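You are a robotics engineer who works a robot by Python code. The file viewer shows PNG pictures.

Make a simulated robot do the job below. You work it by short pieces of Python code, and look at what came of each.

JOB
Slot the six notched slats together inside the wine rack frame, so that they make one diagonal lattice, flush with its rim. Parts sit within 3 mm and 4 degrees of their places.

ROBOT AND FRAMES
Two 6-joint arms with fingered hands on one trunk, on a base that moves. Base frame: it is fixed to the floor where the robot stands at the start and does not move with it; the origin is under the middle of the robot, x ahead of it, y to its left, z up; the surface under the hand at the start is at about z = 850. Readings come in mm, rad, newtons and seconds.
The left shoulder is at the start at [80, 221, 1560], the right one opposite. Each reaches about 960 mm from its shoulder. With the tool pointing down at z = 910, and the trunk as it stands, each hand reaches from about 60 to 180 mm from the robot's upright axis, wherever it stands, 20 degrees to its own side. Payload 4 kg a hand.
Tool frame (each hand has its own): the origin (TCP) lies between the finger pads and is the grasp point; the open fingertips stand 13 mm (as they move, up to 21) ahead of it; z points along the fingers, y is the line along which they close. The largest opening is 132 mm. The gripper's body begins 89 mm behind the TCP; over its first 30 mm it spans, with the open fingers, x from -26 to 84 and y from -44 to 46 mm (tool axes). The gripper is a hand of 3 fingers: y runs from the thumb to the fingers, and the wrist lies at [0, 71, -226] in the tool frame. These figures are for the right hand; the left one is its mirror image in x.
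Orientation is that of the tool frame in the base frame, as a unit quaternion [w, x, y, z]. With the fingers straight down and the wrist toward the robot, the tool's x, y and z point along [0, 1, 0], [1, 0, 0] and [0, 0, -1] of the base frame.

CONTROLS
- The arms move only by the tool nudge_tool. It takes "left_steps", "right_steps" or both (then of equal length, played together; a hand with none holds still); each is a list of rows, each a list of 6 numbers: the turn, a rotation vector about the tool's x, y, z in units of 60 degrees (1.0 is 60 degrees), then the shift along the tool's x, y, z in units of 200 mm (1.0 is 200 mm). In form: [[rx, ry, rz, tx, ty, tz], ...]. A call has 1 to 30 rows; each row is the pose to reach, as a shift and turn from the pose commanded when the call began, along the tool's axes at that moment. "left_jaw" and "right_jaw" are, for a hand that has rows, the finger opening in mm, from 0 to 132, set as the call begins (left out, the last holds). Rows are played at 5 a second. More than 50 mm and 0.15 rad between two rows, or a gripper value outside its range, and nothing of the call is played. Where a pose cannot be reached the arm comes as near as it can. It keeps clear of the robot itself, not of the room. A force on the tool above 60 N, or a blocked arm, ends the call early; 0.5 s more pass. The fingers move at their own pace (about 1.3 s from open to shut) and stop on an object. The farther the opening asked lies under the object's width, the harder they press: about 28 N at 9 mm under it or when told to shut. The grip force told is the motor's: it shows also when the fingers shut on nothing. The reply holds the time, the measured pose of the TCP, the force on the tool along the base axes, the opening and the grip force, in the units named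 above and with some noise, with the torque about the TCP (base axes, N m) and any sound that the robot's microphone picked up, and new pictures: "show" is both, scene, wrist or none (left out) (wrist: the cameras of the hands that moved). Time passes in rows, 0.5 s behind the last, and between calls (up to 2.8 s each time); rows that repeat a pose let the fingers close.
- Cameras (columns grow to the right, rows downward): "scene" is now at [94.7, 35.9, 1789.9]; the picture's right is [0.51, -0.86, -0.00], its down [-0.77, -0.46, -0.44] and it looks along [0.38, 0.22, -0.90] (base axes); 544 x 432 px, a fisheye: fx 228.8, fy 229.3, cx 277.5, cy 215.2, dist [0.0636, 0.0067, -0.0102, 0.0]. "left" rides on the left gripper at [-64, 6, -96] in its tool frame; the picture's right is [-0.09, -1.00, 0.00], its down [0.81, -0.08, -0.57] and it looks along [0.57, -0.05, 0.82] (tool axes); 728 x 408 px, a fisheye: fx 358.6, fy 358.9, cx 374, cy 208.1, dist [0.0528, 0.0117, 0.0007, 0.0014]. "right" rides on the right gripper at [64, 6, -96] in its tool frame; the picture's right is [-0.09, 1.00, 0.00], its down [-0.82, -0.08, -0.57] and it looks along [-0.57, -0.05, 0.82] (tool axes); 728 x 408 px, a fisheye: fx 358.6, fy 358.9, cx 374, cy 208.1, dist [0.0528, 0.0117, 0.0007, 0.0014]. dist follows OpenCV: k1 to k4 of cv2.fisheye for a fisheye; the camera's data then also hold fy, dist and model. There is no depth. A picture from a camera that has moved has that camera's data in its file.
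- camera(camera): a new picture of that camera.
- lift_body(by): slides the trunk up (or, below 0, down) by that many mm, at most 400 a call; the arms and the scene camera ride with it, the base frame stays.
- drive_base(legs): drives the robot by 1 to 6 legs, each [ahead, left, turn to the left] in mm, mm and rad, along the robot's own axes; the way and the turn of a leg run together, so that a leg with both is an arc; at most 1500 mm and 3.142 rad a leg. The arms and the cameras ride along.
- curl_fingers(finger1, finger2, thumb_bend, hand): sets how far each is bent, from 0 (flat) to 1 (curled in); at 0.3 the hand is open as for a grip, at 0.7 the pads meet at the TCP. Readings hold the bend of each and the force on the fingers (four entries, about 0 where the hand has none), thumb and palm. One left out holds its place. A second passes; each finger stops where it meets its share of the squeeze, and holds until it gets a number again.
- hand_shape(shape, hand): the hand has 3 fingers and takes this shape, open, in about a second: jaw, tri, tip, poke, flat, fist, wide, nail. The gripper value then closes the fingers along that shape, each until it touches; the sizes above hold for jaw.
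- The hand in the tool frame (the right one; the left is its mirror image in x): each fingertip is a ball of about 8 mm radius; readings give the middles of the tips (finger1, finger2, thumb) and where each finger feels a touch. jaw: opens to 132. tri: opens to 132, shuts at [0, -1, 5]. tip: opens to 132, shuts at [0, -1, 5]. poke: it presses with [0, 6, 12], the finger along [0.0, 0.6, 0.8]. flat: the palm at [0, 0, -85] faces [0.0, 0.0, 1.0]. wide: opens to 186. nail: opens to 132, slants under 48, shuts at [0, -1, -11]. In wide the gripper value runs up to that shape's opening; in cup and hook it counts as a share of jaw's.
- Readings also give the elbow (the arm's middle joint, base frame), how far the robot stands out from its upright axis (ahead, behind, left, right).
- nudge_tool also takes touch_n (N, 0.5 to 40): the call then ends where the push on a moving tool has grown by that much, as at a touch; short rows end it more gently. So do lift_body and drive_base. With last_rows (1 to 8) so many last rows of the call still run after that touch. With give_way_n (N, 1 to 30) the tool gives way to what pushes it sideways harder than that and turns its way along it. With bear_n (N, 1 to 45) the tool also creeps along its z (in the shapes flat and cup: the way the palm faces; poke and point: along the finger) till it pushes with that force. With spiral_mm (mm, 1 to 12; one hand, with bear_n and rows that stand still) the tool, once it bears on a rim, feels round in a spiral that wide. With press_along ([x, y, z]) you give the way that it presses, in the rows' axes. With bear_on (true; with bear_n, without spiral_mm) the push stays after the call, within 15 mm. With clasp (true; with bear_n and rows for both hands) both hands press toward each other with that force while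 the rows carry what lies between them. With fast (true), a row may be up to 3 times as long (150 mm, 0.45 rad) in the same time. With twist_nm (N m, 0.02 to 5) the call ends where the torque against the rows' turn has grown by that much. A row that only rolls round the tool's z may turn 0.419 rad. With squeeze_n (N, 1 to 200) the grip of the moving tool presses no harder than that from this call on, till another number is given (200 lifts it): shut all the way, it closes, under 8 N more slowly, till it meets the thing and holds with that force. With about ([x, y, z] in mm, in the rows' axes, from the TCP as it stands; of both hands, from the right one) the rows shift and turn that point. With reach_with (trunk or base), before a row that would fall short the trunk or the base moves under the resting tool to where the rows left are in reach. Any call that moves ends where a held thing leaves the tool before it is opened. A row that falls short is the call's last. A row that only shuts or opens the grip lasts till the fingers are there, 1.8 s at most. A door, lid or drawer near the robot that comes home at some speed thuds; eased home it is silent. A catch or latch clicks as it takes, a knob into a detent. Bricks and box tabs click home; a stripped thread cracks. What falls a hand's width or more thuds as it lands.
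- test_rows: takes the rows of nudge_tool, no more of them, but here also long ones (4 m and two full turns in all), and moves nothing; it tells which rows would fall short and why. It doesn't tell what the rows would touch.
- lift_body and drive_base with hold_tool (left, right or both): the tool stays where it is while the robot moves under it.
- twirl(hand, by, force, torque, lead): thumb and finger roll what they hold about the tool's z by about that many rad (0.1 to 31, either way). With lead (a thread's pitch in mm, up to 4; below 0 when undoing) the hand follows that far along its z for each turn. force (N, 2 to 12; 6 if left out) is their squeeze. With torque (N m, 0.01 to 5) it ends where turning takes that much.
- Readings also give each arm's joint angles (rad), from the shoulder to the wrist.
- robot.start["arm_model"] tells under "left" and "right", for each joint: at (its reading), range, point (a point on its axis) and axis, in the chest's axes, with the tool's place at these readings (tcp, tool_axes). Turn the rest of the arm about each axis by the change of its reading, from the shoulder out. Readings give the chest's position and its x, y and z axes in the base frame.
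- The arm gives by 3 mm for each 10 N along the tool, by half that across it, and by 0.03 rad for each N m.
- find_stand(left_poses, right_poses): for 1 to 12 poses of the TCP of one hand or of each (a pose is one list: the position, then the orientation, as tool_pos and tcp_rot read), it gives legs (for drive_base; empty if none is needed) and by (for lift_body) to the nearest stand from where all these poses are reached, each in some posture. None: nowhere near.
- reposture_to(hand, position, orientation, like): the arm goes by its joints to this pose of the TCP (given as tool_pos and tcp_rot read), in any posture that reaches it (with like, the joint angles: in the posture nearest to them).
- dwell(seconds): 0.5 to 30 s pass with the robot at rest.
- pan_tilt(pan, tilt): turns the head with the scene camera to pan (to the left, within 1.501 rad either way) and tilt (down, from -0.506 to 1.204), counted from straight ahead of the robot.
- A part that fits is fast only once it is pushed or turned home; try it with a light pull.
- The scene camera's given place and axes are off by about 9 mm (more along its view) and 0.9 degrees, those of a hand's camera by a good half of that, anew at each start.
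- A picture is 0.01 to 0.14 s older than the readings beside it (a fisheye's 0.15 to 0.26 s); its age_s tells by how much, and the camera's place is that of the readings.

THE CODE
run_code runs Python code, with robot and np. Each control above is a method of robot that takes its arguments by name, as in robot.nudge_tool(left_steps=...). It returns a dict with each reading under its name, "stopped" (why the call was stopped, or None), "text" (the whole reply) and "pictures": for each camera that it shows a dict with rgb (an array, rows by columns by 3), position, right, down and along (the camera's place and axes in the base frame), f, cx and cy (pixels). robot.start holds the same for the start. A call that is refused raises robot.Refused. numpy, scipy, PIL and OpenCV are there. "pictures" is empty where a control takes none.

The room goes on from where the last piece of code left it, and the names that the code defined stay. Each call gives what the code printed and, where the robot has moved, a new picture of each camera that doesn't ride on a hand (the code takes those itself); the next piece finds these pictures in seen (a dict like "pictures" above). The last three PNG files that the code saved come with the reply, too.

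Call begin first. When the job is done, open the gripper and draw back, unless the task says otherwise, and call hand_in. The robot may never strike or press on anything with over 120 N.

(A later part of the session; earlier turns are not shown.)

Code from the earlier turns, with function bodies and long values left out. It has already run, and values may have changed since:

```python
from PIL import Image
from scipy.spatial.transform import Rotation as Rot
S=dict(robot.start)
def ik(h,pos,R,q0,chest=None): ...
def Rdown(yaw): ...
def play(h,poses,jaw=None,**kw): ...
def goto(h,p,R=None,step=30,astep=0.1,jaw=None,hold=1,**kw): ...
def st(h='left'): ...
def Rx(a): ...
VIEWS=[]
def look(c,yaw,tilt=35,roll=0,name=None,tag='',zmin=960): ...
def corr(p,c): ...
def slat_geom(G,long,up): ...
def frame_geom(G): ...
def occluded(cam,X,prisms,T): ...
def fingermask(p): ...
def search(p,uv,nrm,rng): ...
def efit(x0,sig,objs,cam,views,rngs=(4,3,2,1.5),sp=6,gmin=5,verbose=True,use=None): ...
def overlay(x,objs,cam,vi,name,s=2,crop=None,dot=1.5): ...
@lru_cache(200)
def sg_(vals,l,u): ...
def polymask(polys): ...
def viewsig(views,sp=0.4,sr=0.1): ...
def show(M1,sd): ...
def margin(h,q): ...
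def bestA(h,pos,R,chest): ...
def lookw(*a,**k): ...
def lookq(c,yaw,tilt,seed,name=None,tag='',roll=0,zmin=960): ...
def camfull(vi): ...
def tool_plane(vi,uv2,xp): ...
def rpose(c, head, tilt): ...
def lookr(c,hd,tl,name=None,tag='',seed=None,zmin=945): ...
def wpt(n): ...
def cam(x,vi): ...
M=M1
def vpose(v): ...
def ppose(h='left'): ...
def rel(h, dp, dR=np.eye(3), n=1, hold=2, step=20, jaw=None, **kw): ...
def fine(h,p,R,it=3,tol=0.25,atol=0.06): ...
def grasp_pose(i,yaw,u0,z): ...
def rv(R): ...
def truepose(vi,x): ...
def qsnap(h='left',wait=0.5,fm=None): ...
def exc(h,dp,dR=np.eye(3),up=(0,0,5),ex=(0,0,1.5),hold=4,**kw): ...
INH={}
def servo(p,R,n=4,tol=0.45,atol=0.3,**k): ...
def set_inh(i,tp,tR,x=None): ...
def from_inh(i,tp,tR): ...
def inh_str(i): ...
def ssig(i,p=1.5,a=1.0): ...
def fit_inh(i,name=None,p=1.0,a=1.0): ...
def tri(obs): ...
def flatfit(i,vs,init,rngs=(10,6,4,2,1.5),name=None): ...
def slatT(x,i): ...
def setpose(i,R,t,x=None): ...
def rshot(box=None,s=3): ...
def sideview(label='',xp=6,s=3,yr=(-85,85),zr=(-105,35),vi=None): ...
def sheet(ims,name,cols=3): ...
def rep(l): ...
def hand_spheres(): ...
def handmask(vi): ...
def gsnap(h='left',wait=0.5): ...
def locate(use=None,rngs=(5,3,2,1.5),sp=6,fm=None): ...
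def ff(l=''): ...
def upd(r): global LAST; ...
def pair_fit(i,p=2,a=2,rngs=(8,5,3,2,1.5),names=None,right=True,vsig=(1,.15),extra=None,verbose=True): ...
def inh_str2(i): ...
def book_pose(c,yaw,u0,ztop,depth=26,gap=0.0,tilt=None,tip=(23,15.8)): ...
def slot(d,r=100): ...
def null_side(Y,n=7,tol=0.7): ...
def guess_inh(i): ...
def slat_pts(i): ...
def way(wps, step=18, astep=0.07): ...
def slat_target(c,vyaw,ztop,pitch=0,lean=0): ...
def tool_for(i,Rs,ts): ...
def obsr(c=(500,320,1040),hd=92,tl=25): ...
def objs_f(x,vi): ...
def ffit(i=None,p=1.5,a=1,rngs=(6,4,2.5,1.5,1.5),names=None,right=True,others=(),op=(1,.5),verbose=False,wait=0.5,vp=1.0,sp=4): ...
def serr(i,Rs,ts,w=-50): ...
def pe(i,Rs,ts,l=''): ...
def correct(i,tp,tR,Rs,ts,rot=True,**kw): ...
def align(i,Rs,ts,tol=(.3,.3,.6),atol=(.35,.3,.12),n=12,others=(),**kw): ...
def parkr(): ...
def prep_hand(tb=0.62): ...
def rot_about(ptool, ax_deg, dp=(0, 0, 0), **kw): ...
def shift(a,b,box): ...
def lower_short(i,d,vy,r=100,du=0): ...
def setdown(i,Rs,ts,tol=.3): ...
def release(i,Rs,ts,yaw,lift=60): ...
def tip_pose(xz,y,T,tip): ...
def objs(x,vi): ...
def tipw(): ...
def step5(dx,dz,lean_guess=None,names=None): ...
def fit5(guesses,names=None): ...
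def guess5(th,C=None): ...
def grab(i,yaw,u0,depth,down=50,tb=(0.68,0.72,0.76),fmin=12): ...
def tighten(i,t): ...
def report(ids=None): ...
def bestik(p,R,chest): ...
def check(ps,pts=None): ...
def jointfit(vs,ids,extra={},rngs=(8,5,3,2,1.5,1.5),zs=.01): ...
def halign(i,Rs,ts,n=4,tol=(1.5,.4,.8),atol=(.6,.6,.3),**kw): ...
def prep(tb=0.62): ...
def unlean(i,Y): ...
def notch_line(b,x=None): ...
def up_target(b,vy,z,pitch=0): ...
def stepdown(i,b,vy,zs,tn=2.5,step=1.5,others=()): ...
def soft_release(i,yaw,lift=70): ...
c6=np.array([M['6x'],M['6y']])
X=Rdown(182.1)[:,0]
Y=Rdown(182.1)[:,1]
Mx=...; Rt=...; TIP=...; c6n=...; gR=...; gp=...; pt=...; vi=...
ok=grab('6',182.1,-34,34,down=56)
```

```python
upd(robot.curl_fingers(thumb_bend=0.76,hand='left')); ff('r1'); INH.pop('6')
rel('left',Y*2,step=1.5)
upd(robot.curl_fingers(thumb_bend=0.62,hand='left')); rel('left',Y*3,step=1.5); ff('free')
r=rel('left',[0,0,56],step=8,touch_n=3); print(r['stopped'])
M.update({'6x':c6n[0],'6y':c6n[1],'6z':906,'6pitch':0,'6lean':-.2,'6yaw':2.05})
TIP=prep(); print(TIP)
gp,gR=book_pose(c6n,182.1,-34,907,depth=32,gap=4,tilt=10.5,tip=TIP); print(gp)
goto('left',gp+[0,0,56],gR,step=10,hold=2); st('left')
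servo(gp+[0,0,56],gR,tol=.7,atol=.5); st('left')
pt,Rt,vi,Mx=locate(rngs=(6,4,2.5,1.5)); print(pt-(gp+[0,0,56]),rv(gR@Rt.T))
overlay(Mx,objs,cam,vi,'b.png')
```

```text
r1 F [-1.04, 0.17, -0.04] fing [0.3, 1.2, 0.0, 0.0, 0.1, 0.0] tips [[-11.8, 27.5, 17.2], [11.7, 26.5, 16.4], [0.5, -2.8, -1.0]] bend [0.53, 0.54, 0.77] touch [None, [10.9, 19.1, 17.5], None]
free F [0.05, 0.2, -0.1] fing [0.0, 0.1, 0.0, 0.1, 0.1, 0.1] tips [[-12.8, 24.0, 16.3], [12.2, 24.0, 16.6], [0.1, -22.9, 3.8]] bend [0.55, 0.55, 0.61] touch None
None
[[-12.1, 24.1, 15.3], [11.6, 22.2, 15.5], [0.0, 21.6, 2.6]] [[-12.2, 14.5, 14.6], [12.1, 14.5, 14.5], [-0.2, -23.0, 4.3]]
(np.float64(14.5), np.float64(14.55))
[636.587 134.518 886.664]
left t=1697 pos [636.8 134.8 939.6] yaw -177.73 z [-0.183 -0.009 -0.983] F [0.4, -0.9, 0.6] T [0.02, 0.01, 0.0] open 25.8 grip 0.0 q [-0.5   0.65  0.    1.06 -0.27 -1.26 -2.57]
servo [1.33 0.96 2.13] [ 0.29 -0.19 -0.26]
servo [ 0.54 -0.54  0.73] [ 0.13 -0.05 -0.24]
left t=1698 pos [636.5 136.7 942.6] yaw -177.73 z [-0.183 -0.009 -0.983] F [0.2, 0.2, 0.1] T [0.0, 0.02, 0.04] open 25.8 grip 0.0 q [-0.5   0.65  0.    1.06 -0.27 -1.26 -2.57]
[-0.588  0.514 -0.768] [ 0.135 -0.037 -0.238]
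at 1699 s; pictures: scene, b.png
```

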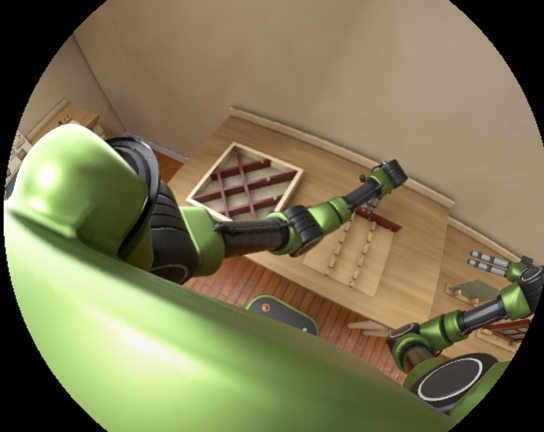

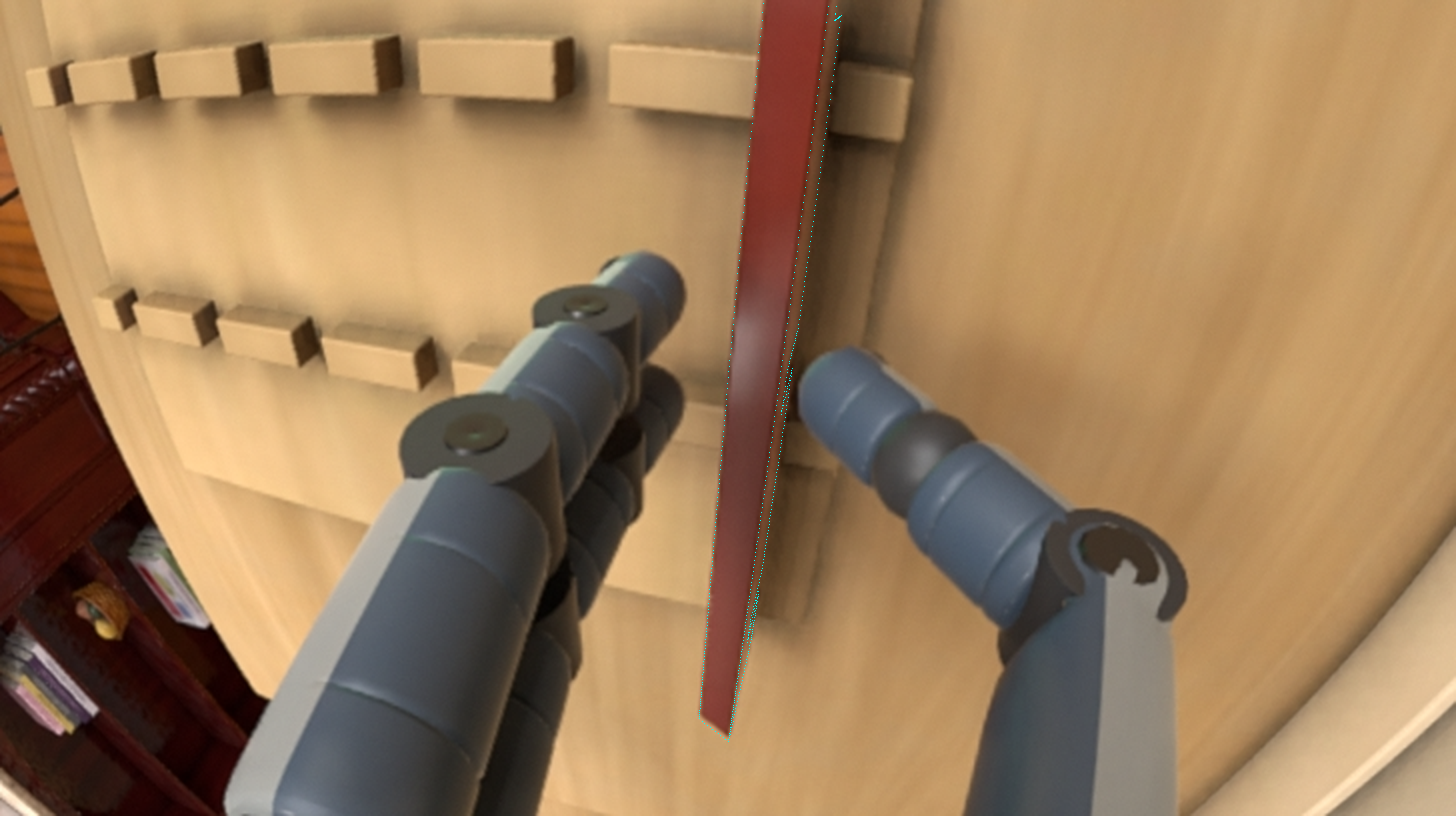

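```python
ok=grab('6',182.1,-34,32,down=56,tb=(0.68,0.72),fmin=5); print(ok); st('left')
if ok:
    t=round(max(0.76,S['left_bend'][2]+0.03),3); print('thumb',t)
    tighten('6',t); null_side(Y); upd(robot.dwell(seconds=1)); ff()
    unlean('6',Y); st('left')
```

```text
down F [0.11, 0.24, -0.02] fing [0.0, 0.0, 0.1, 0.1, 0.0, 0.0] tips [[-12.2, 14.5, 14.6], [12.1, 14.5, 14.5], [-0.2, -23.0, 4.3]] bend [0.61, 0.61, 0.62] touch None
0.68 F [-0.16, -0.06, 0.13] fing [0.0, 0.4, 0.0, 0.0, 0.0, 0.0] tips [[-12.2, 14.5, 14.6], [12.1, 14.5, 14.5], [-0.5, -13.2, 3.6]] bend [0.61, 0.61, 0.68] touch [None, [12.0, 6.8, 14.2], None]
nulled F [-0.36, 0.02, 0.21] fing [0.0, 0.4, 0.0, 0.0, 0.1, 0.1] tips [[-12.2, 14.5, 14.6], [12.1, 14.5, 14.5], [-0.5, -13.2, 3.6]] bend [0.61, 0.61, 0.68] touch [None, [11.6, 7.3, 15.2], None]
0.72 F [3.64, -0.2, -0.19] fing [2.5, 3.2, 0.0, 0.0, 9.4, 0.1] tips [[-12.2, 17.7, 15.8], [11.9, 19.3, 15.7], [-0.2, -5.9, 1.0]] bend [0.59, 0.59, 0.76] touch [[-11.1, 17.0, -13.2], [11.7, 17.0, -12.9], [0.1, 2.4, 2.1]]
side -1.21 side -0.14 nulled F [0.14, 0.03, -0.11] fing [3.0, 3.7, 0.0, 0.1, 7.0, 0.0] tips [[-12.6, 20.1, 16.1], [11.9, 19.8, 16.1], [-0.3, -3.3, 0.0]] bend [0.58, 0.58, 0.78] touch [[-10.8, 18.2, -13.5], [11.6, 18.2, -13.4], [-0.1, 3.3, 1.1]]
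n 141 median|r| 0.28 frac>1: 0.08
6 {'6x': '640.08±0.95', '6y': '100.11±0.99', '6z': '906.23±1.03', '6yaw': '2.19±0.17', '6lean': '-0.43±0.23', '6pitch': '-0.26±0.37'} inhand t=[ 35.41  12.45 -16.3 ] rot=[10.15 -0.02  0.14]
True
left t=1714 pos [647.4 135.9 887.1] yaw -177.58 z [-0.183 -0.012 -0.983] F [0.3, 0.0, 0.1] T [0.02, 0.0, -0.01] open 15.2 grip 6.6 q [-0.49  0.7   0.    0.81 -0.29 -1.07 -2.52]
thumb 0.81
0.81 F [7.58, -0.21, 0.06] fing [6.9, 7.4, 0.1, 0.1, 21.8, 0.0] tips [[-11.6, 23.8, 16.2], [11.7, 24.1, 15.9], [-0.1, 0.7, -1.9]] bend [0.56, 0.55, 0.79] touch [[-11.2, 21.5, -15.1], [11.4, 22.3, -15.1], [0.4, 7.5, -1.2]]
n 138 median|r| 0.32 frac>1: 0.17
6 {'6x': '638.80±0.95', '6y': '101.32±0.93', '6z': '905.56±1.00', '6yaw': '2.14±0.17', '6lean': '1.49±0.26', '6pitch': '0.41±0.28'} inhand t=[ 34.46  16.3  -16.82] rot=[11.59 -0.57  0.17]
side -4.32 side -2.54 side -1.18 side -0.37 nulled F [1.01, -0.1, -0.1] fing [7.8, 9.9, 0.0, 0.0, 18.8, 0.0] tips [[-12.6, 26.6, 16.4], [11.8, 28.2, 16.2], [-0.3, 4.8, -4.3]] bend [0.54, 0.54, 0.81] touch [[-11.7, 24.5, -15.0], [12.8, 24.7, -14.9], [-0.7, 11.1, -3.0]]
 F [1.31, 0.01, 0.11] fing [7.8, 9.9, 0.1, 0.0, 18.9, 0.0] tips [[-12.6, 26.6, 16.4], [11.8, 28.2, 16.2], [-0.3, 4.8, -4.3]] bend [0.54, 0.54, 0.81] touch [[-12.8, 24.7, -15.1], [11.7, 23.9, -14.7], [0.0, 11.0, -3.5]]
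lean out F [0.27, 0.21, -0.01] fing [8.1, 9.7, 0.0, 0.0, 18.0, 0.1] tips [[-11.3, 27.6, 15.9], [11.8, 28.2, 16.2], [-0.3, 4.8, -4.3]] bend [0.54, 0.54, 0.81] touch [[-11.9, 23.2, -14.6], [12.0, 24.4, -14.3], [-0.1, 10.7, -3.5]]
nulled F [-0.04, 0.28, 0.32] fing [8.0, 9.7, 0.0, 0.1, 18.2, 0.0] tips [[-11.3, 27.6, 15.9], [11.8, 28.2, 16.2], [-0.3, 4.8, -4.3]] bend [0.54, 0.54, 0.81] touch [[-11.6, 23.3, -14.3], [11.6, 23.8, -15.5], [0.1, 10.9, -3.0]]
n 114 median|r| 0.35 frac>1: 0.14
6 {'6x': '645.60±0.95', '6y': '100.34±0.94', '6z': '909.38±1.00', '6yaw': '1.20±0.19', '6lean': '-2.17±0.34', '6pitch': '2.91±0.32'} inhand t=[ 36.28  17.73 -18.59] rot=[ 9.4  -3.14  0.83]
left t=1728 pos [656.8 136.9 885.5] yaw -177.98 z [-0.198 -0.011 -0.98 ] F [-0.1, 0.8, 0.2] T [-0.02, 0.02, 0.0] open 17.2 grip 18.1 q [-0.48  0.76  0.    0.71 -0.28 -1.03 -2.52]
at 1728 s; pictures: scene, a.png
```

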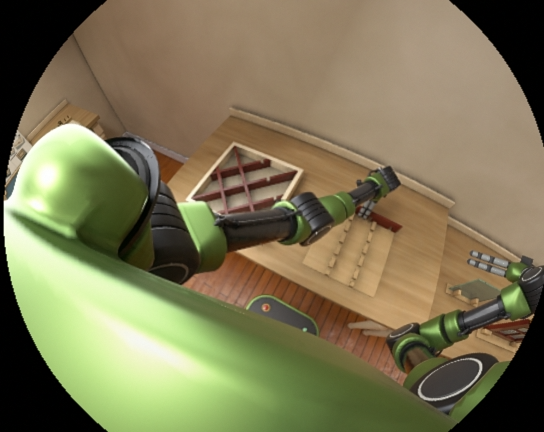

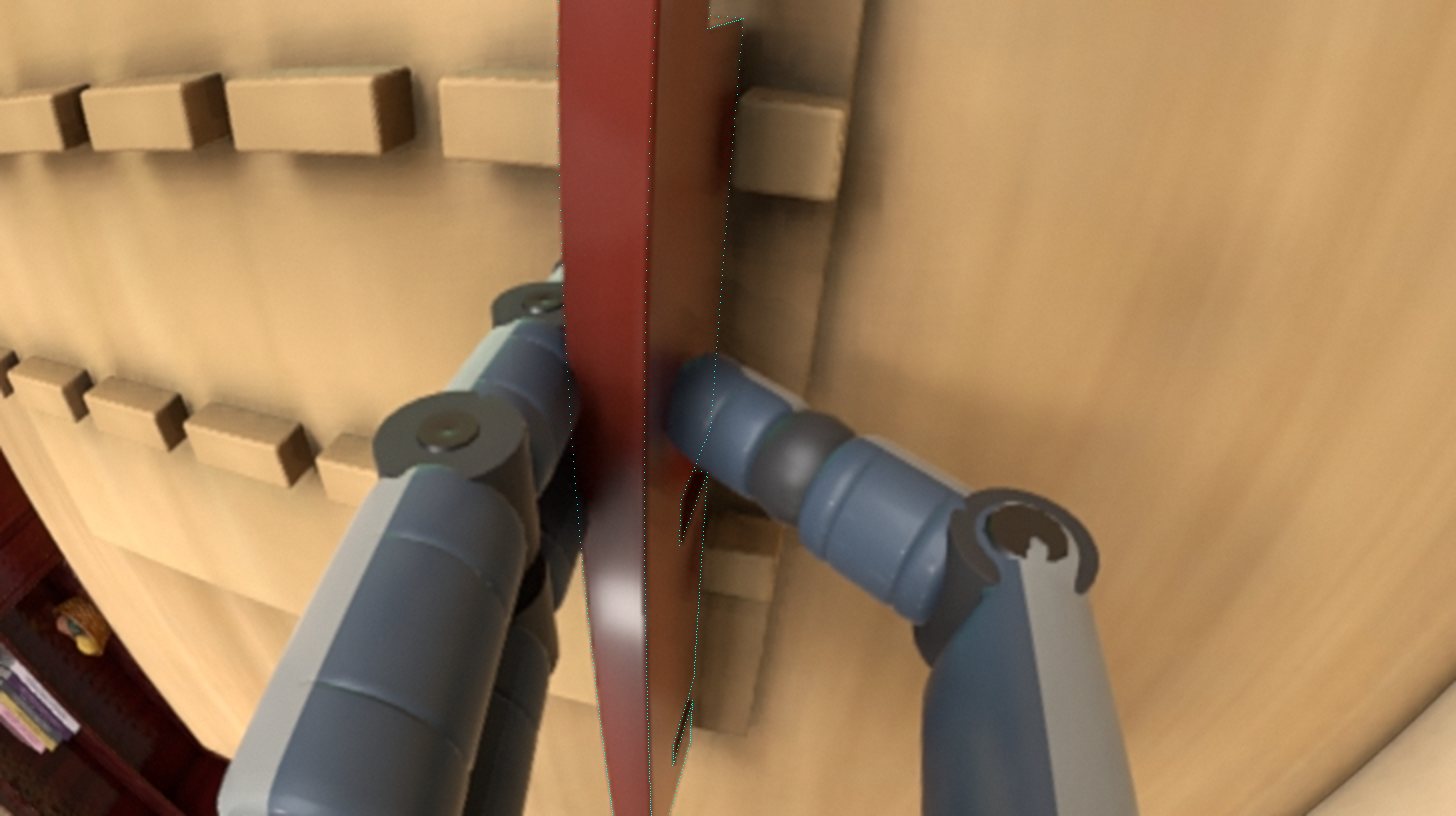

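```python
R0h=np.round(INH['6'][0]); print(R0h)
for a0 in (3,5,7,9):
    INH['6']=(Rx(a0)@R0h,np.array([34.5,17.0,-17.5]))
    pair_fit('6',right=False,p=1.5,a=1.5,rngs=(6,4,3,2,1.5),names=['a%d.png'%a0] if a0 in (5,7) else None)
```

```text
[[ 1.  0.  0.]
 [ 0. -1.  0.]
 [ 0. -0. -1.]]
n 127 median|r| 0.14 frac>1: 0.02
6 {'6x': '646.12±0.88', '6y': '102.19±0.86', '6z': '909.56±0.93', '6yaw': '2.21±0.17', '6lean': '-6.46±0.23', '6pitch': '0.85±0.33'} inhand t=[ 34.26  17.4  -19.11] rot=[ 5.11 -0.98  0.03]
n 131 median|r| 0.16 frac>1: 0.02
6 {'6x': '646.13±0.88', '6y': '102.19±0.86', '6z': '909.55±0.93', '6yaw': '2.21±0.17', '6lean': '-6.40±0.23', '6pitch': '0.87±0.33'} inhand t=[ 34.26  17.41 -19.1 ] rot=[ 5.15 -1.    0.03]
n 137 median|r| 0.16 frac>1: 0.02
6 {'6x': '646.13±0.88', '6y': '102.19±0.86', '6z': '909.50±0.93', '6yaw': '2.21±0.17', '6lean': '-6.35±0.23', '6pitch': '0.87±0.32'} inhand t=[ 34.25  17.43 -19.04] rot=[ 5.18 -1.    0.03]
n 86 median|r| 0.15 frac>1: 0.06
6 {'6x': '646.48±0.88', '6y': '101.31±0.90', '6z': '910.29±0.93', '6yaw': '2.23±0.25', '6lean': '-3.75±0.45', '6pitch': '0.78±0.54'} inhand t=[ 35.6   17.18 -20.3 ] rot=[ 7.78 -0.88  0.  ]
at 1730 s; pictures: scene, a5.png, a7.png
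```

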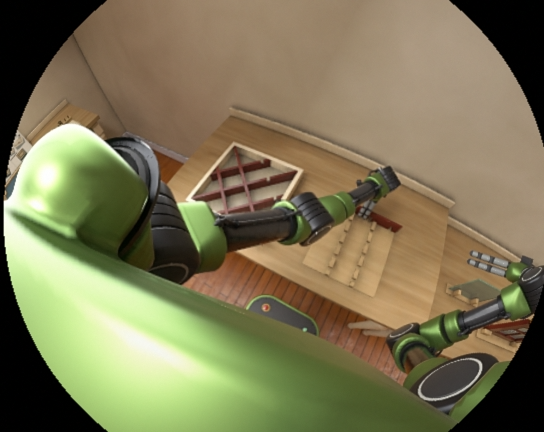

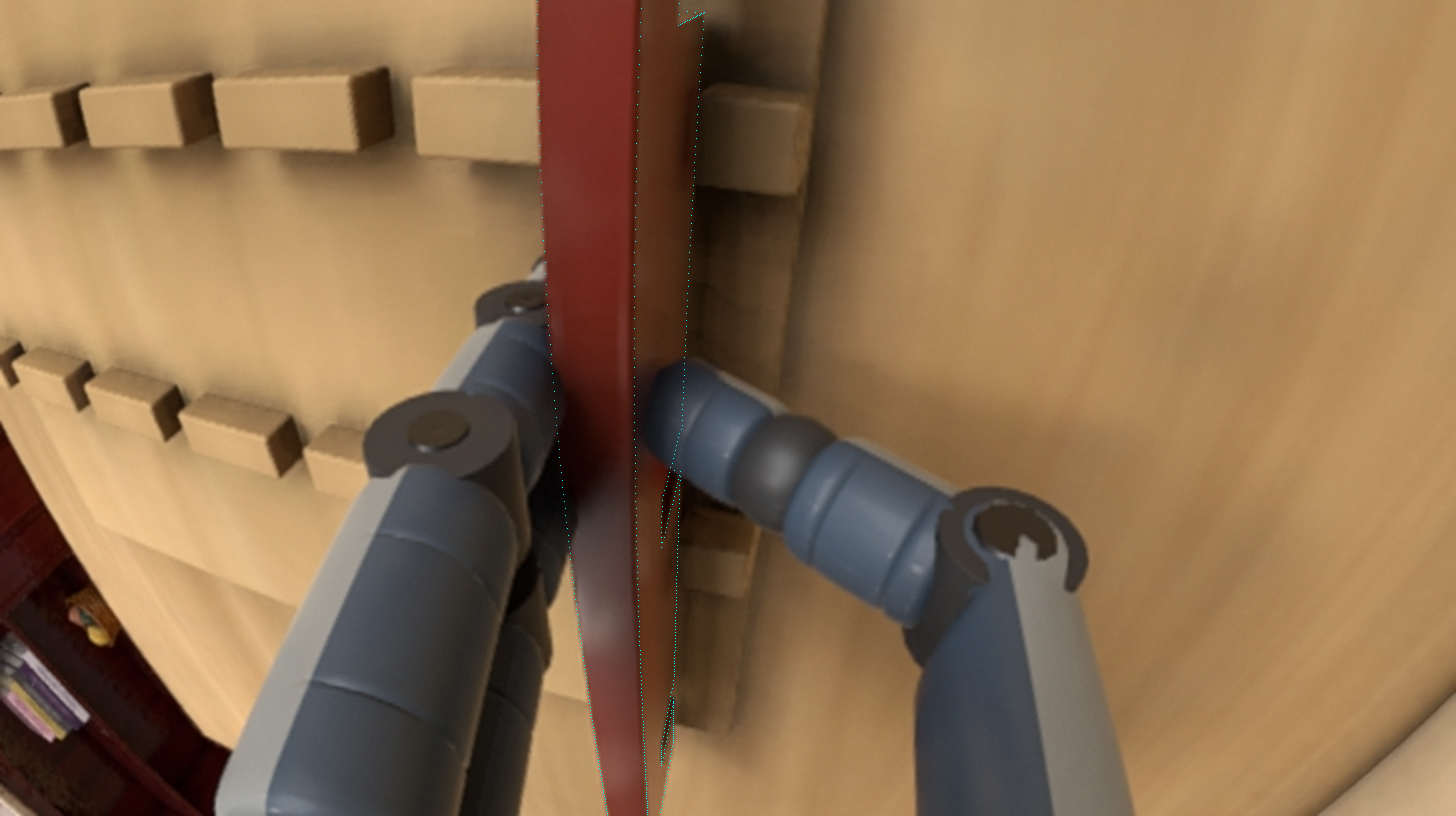

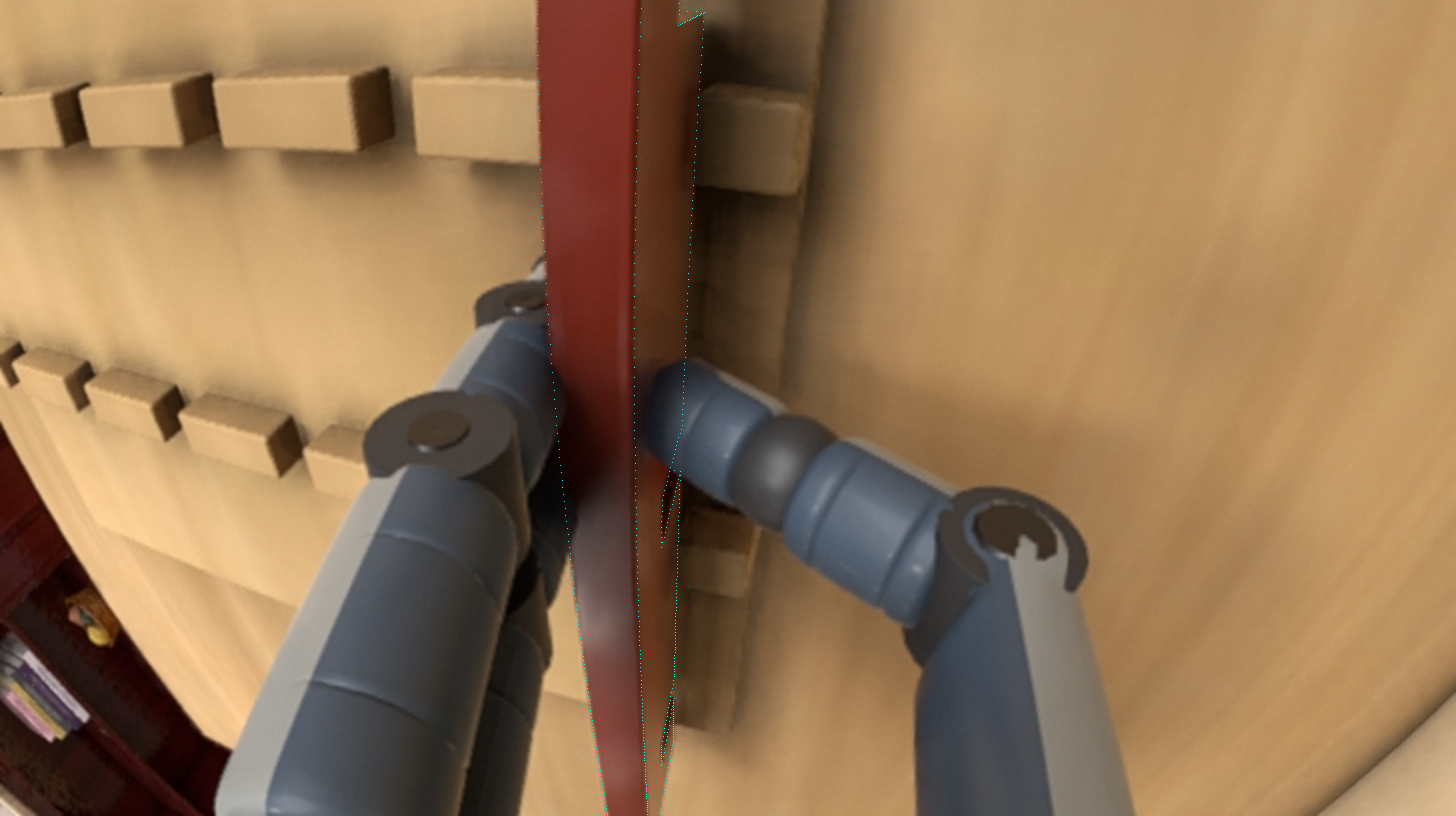

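```python
INH['6']=(Rx(5.1)@R0h,np.array([34.3,17.4,-19.1]))
unlean('6',Y)
r=rel('left',[0,0,22],step=3,touch_n=4); print(r['stopped']); ff('lift')
pair_fit('6',right=False,p=1.5,a=1.5,rngs=(6,4,3,2,1.5))
upd(robot.dwell(seconds=3)); ff()
pair_fit('6',right=False,p=1.5,a=1.5,rngs=(6,4,3,2,1.5),names=['a.png']); st('left')
```

```text
lean out F [0.19, -0.04, -0.67] fing [8.3, 9.7, 0.0, 0.0, 18.2, 0.1] tips [[-11.3, 27.6, 15.9], [11.8, 28.2, 16.2], [-0.3, 4.8, -4.3]] bend [0.54, 0.53, 0.81] touch [[-12.6, 24.6, -15.4], [10.1, 24.0, -15.6], [0.3, 10.4, -4.4]]
nulled F [0.37, -0.09, -0.61] fing [8.1, 9.9, 0.0, 0.1, 18.2, 0.0] tips [[-11.3, 27.6, 15.9], [11.8, 28.2, 16.2], [-0.3, 4.8, -4.3]] bend [0.54, 0.53, 0.81] touch [[-11.6, 23.8, -14.9], [11.0, 23.7, -14.7], [0.0, 11.6, -4.0]]
n 129 median|r| 0.16 frac>1: 0.02
6 {'6x': '639.96±0.94', '6y': '100.37±0.94', '6z': '908.39±1.02', '6yaw': '2.24±0.17', '6lean': '-0.32±0.23', '6pitch': '1.09±0.33'} inhand t=[ 34.23  17.37 -19.52] rot=[ 4.84 -1.11 -0.03]
None
lift F [0.27, 0.02, -0.97] fing [8.4, 9.9, 0.1, 0.0, 18.3, 0.0] tips [[-11.3, 27.6, 15.9], [11.8, 28.2, 16.2], [-0.5, 6.6, -3.6]] bend [0.54, 0.53, 0.82] touch [[-11.0, 24.5, -15.5], [10.6, 23.7, -14.7], [0.3, 11.3, -4.1]]
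n 150 median|r| 0.15 frac>1: 0.01
6 {'6x': '640.16±0.87', '6y': '101.72±0.86', '6z': '931.88±0.92', '6yaw': '2.59±0.16', '6lean': '-0.63±0.20', '6pitch': '1.71±0.30'} inhand t=[ 34.14  17.43 -19.11] rot=[ 4.64 -1.71 -0.34]
 F [-0.06, -0.09, -1.05] fing [8.4, 9.9, 0.0, 0.0, 18.3, 0.1] tips [[-11.3, 27.6, 15.9], [11.8, 28.2, 16.2], [-0.5, 6.6, -3.6]] bend [0.54, 0.53, 0.82] touch [[-12.4, 24.8, -14.8], [11.2, 24.3, -15.9], [0.2, 12.6, -3.9]]
n 150 median|r| 0.15 frac>1: 0.01
6 {'6x': '640.12±0.87', '6y': '101.76±0.86', '6z': '931.70±0.92', '6yaw': '2.59±0.16', '6lean': '-0.62±0.20', '6pitch': '1.74±0.30'} inhand t=[ 34.14  17.45 -19.05] rot=[ 4.64 -1.73 -0.34]
left t=1742 pos [655. 137. 912.] yaw -177.73 z [-0.092 -0.003 -0.996] F [-0.2, -0.4, -0.1] T [0.02, 0.02, 0.03] open 17.7 grip 18.3 q [-0.51  0.63  0.    0.98 -0.34 -1.1  -2.52]
at 1742 s; pictures: scene, a.png
```

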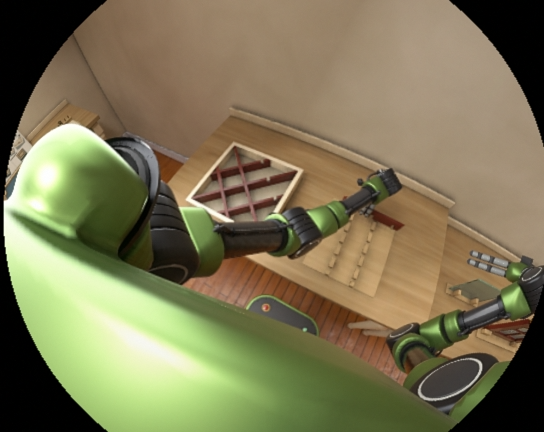

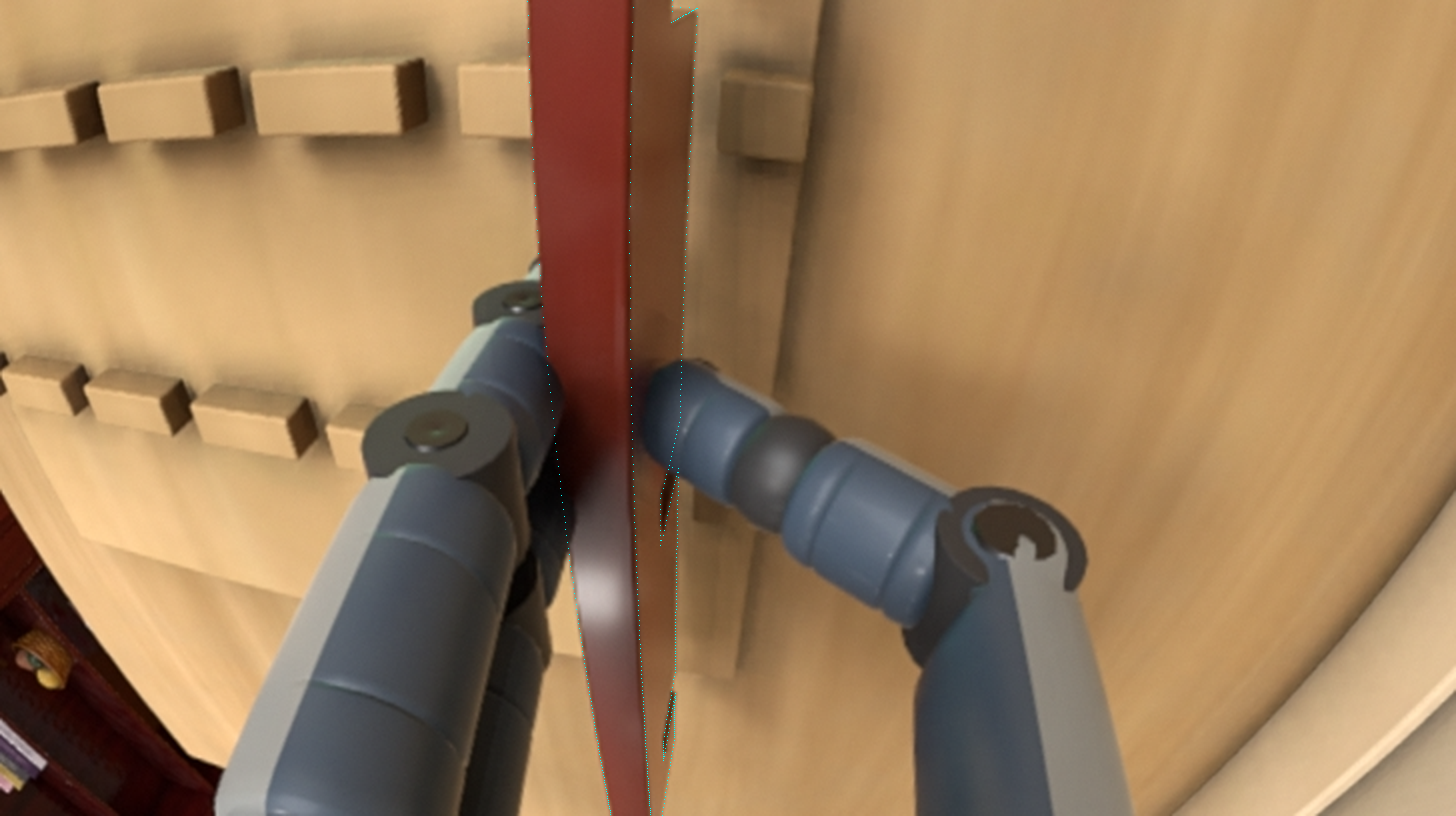

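```python
up=S['trunk travel left (down, up)'][1]-2; print(up)
r=upd(robot.lift_body(by=up,hold_tool='right')); print(r['stopped'],S['chest position']); ff(); st('left'); st('right')
ps=way([((560,230,1010),182.1,8)],step=12)
if check(ps,slat_pts('6')):
    play('left',ps+[ps[-1]])
    r=upd(robot.drive_base(legs=[[0,85,0]])); print(r['stopped'],S['robot x, y, heading']); ff(); st('left')
Rs,ts=slat_target(slot(317),137.11,990); pT,RT=tool_for('6',Rs,ts); print(pT,rv(Rdown(317.11).T@RT))
ps=way([((530,380,1000),227,12),((520,460,990),275,22),(pT+[0,0,8],317.1,16)],step=12,astep=0.05)
check(ps,slat_pts('6'))
```

```text
140.0
None [4.7, 204.1, 1585.3]
 F [-0.09, -0.27, -0.78] fing [8.4, 9.9, 0.0, 0.0, 18.3, 0.0] tips [[-11.3, 27.6, 15.9], [11.8, 28.2, 16.2], [-0.5, 6.6, -3.6]] bend [0.54, 0.53, 0.82] touch [[-12.2, 25.4, -15.3], [10.9, 24.4, -14.7], [0.3, 11.6, -4.3]]
left t=1745 pos [ 654.   137.  1050.5] yaw -177.73 z [-0.092 -0.003 -0.996] F [0.3, -0.1, -0.9] T [0.0, -0.03, 0.0] open 17.7 grip 18.2 q [-0.51  0.63  0.    0.98 -0.34 -1.1  -2.52]
right t=1745 pos [ 495.4 -247.6 1197.5] yaw 107.90 z [ 0.552  0.179 -0.814] F [-0.7, 0.2, 0.9] T [-0.01, 0.0, 0.01] open 186.2 grip 0.0 q [ 0.65 -0.    0.    2.21  0.   -1.31 -2.3 ]
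ik worst 0.0 margin 0.35 q end [-0.42  0.28  0.    1.43 -0.25 -1.2  -2.66] minz 977 x range 532..644
None [2.2, 291.4, -0.001]
 F [0.41, -0.16, -0.66] fing [8.4, 9.9, 0.1, 0.0, 18.4, 0.1] tips [[-11.3, 27.6, 15.9], [11.8, 28.2, 16.2], [-0.5, 6.6, -3.6]] bend [0.54, 0.53, 0.82] touch [[-12.3, 25.1, -14.8], [11.1, 23.5, -15.6], [-0.6, 12.1, -4.5]]
left t=1751 pos [ 560.1  313.6 1010.9] yaw -177.97 z [-0.138 -0.005 -0.99 ] F [0.3, 0.7, -0.4] T [0.02, -0.02, -0.01] open 17.7 grip 18.3 q [-0.42  0.27  0.    1.45 -0.26 -1.21 -2.66]
[534.043 538.373 968.572] [-4.643  1.733  0.337]
ik worst 0.0 margin 0.09 q end [ 0.06  0.21  0.    1.42 -0.32 -1.92 -0.87] minz 945 x range 415..696
at 1751 s; pictures: scene
```

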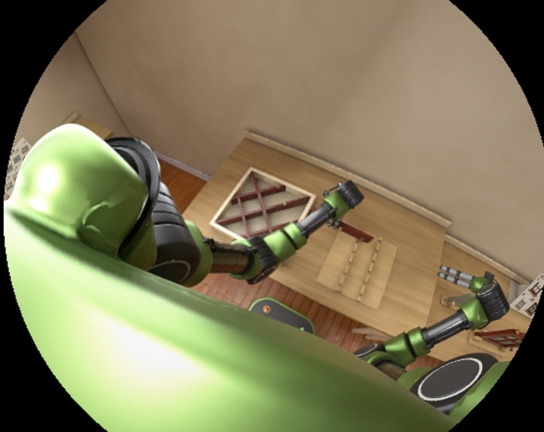

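```python
r=play('left',ps+[ps[-1]]); print(r['stopped']); ff(); st('left')
obsr((520,280,1050),92,22); st('right')
tp,tR,vs=ffit('6',p=3,a=2,rngs=(10,6,4,2.5,1.5,1.5),names=['a.png','b.png'],vp=2); pe('6',Rs,ts); print(inh_str2('6'))
Rs,ts=up_target(-100,137.11,968); pT,RT=tool_for('6',Rs,ts); q,e=ik('left',pT,RT,S['left_joint angles']); print(q,e,margin('left',q))
```

```text
None
 F [0.17, -0.11, -0.97] fing [8.7, 9.9, 0.0, 0.0, 18.6, 0.0] tips [[-11.3, 27.6, 15.9], [11.8, 28.2, 16.2], [-0.6, 5.7, -4.8]] bend [0.53, 0.53, 0.82] touch [[-11.9, 25.4, -15.9], [11.7, 25.2, -13.6], [0.4, 11.7, -3.9]]
left t=1763 pos [535.8 537.7 975. ] yaw -42.87 z [ 0.2   -0.187 -0.962] F [0.0, -0.6, -1.4] T [0.0, 0.01, -0.03] open 17.9 grip 18.2 q [ 0.05  0.21  0.    1.44 -0.32 -1.93 -0.87]
2.406858115105573e-13
right t=1768 pos [525.9 378.1 982.7] yaw -177.68 z [-0.016  0.377 -0.926] F [0.5, -0.7, 0.2] T [0.03, -0.01, 0.02] open 186.2 grip 0.0 q [-0.53  0.15  0.    1.46 -0.06 -0.82 -2.49]
 6 du 1.36 dv -7.84 dz 9.33 | lean -10.88 pitch 1.71 yaw 0.64
inhand t=[ 34.78  17.92 -17.19] rot=[ 5.07 -1.64 -0.83]
[-0.025  0.301  0.     1.203 -0.445 -1.932 -0.795] 4.885831889873197e-12 0.07519377693942197
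at 1769 s; pictures: scene, a.png, b.png
```

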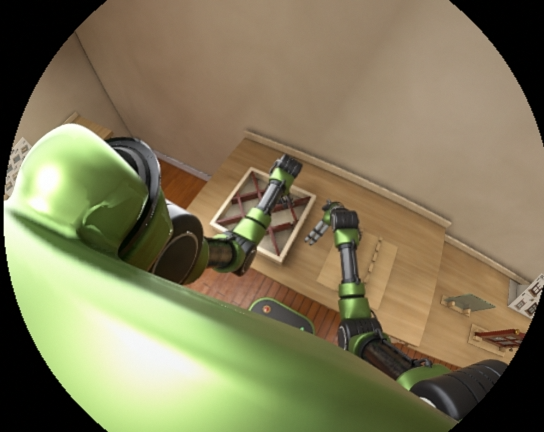

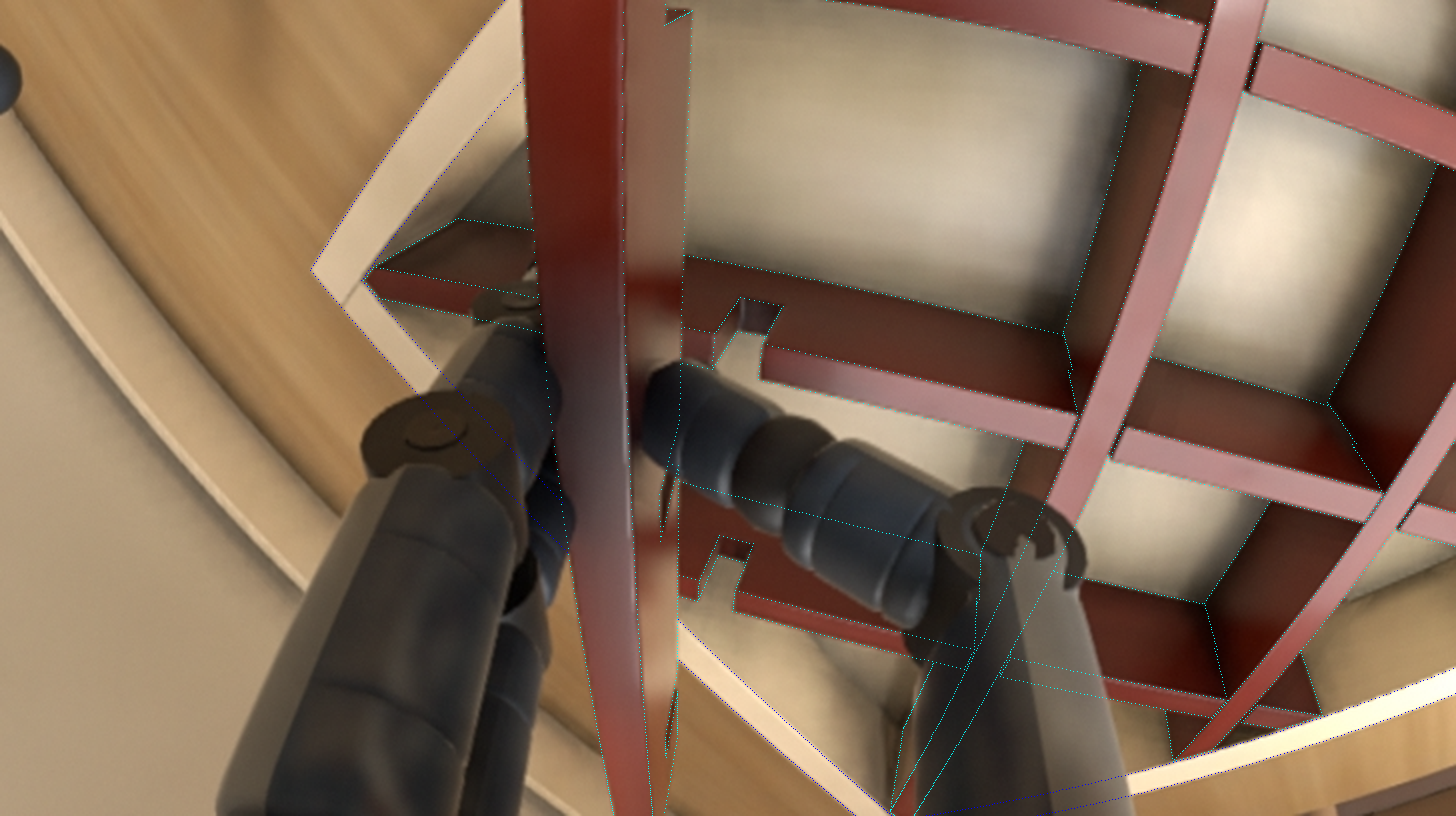

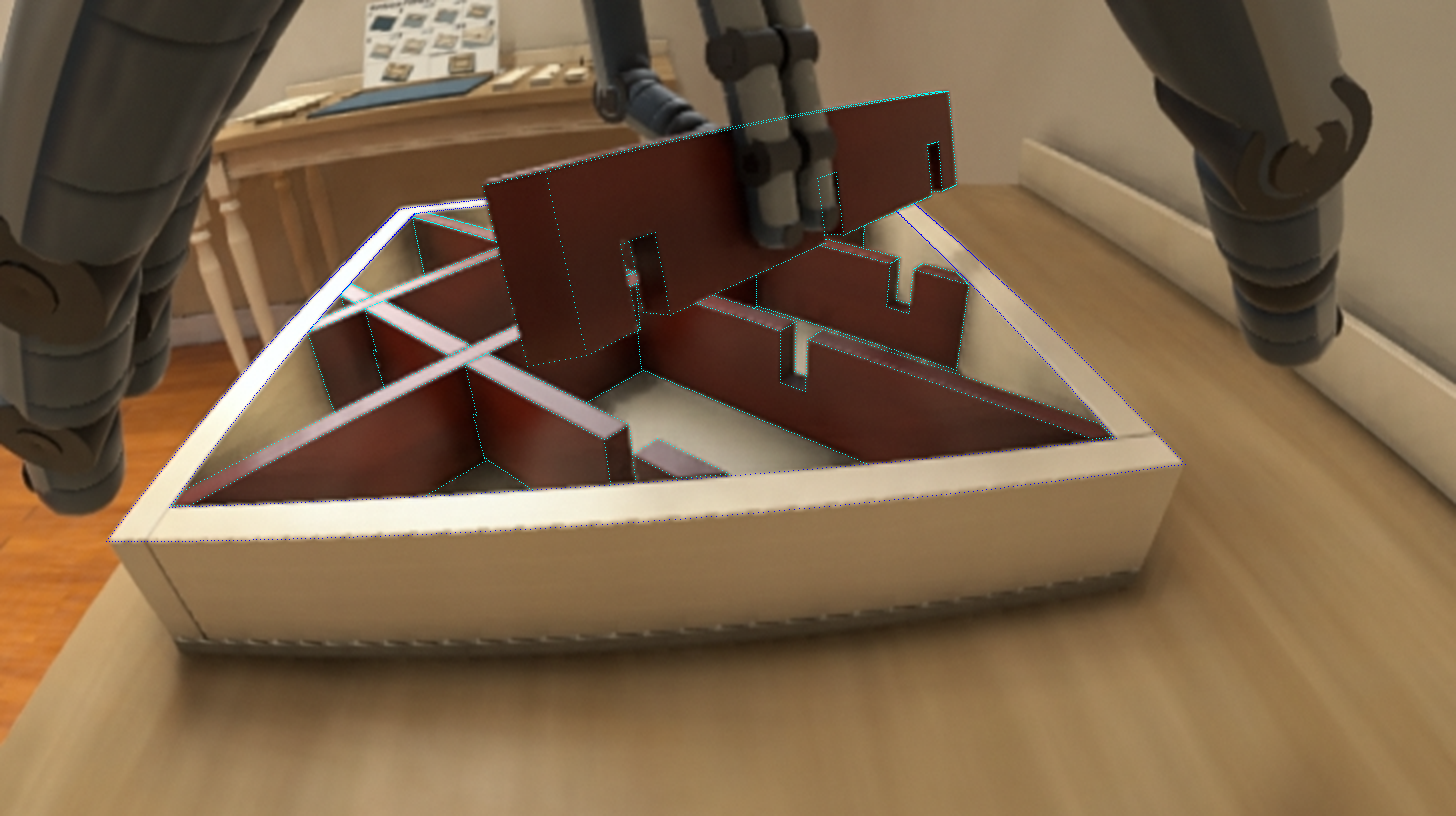

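```python
Rs,ts=up_target(-100,137.11,973)
INH['6']=(Rot.from_rotvec(np.radians([4.6,-1.7,-.4])).as_matrix()@R0h,np.array([34.2,17.5,-19.1]))
tp,tR,vs=ffit('6',p=1,a=1,rngs=(4,2.5,1.5,1.5),verbose=True); pe('6',Rs,ts); print(inh_str2('6'))
r=correct('6',tp,tR,Rs,ts,step=6,touch_n=2.5); print(r['stopped'])
tp,tR,vs=ffit('6',p=1.5,a=1,names=['a.png','b.png'],verbose=True); pe('6',Rs,ts); print(inh_str2('6')); st('left')
```

```text
n 1809 median|r| 0.22 frac>1: 0.03
 6 du 1.85 dv -7.80 dz 26.52 | lean -10.98 pitch 1.78 yaw 0.61
inhand t=[ 34.84  17.85 -17.4 ] rot=[ 4.98 -1.71 -0.82]
None
n 1850 median|r| 0.21 frac>1: 0.04
 6 du -0.32 dv -1.55 dz -0.17 | lean -0.46 pitch -0.12 yaw 0.04
inhand t=[ 34.91  17.8  -17.74] rot=[ 4.73 -1.83 -0.73]
left t=1772 pos [531.9 537.7 952. ] yaw -43.63 z [ 0.088 -0.038 -0.995] F [-0.4, 0.1, -0.2] T [-0.02, -0.01, -0.01] open 17.9 grip 19.0 q [-0.03  0.28  0.    1.25 -0.45 -1.96 -0.8 ]
at 1772 s; pictures: scene, a.png, b.png
```

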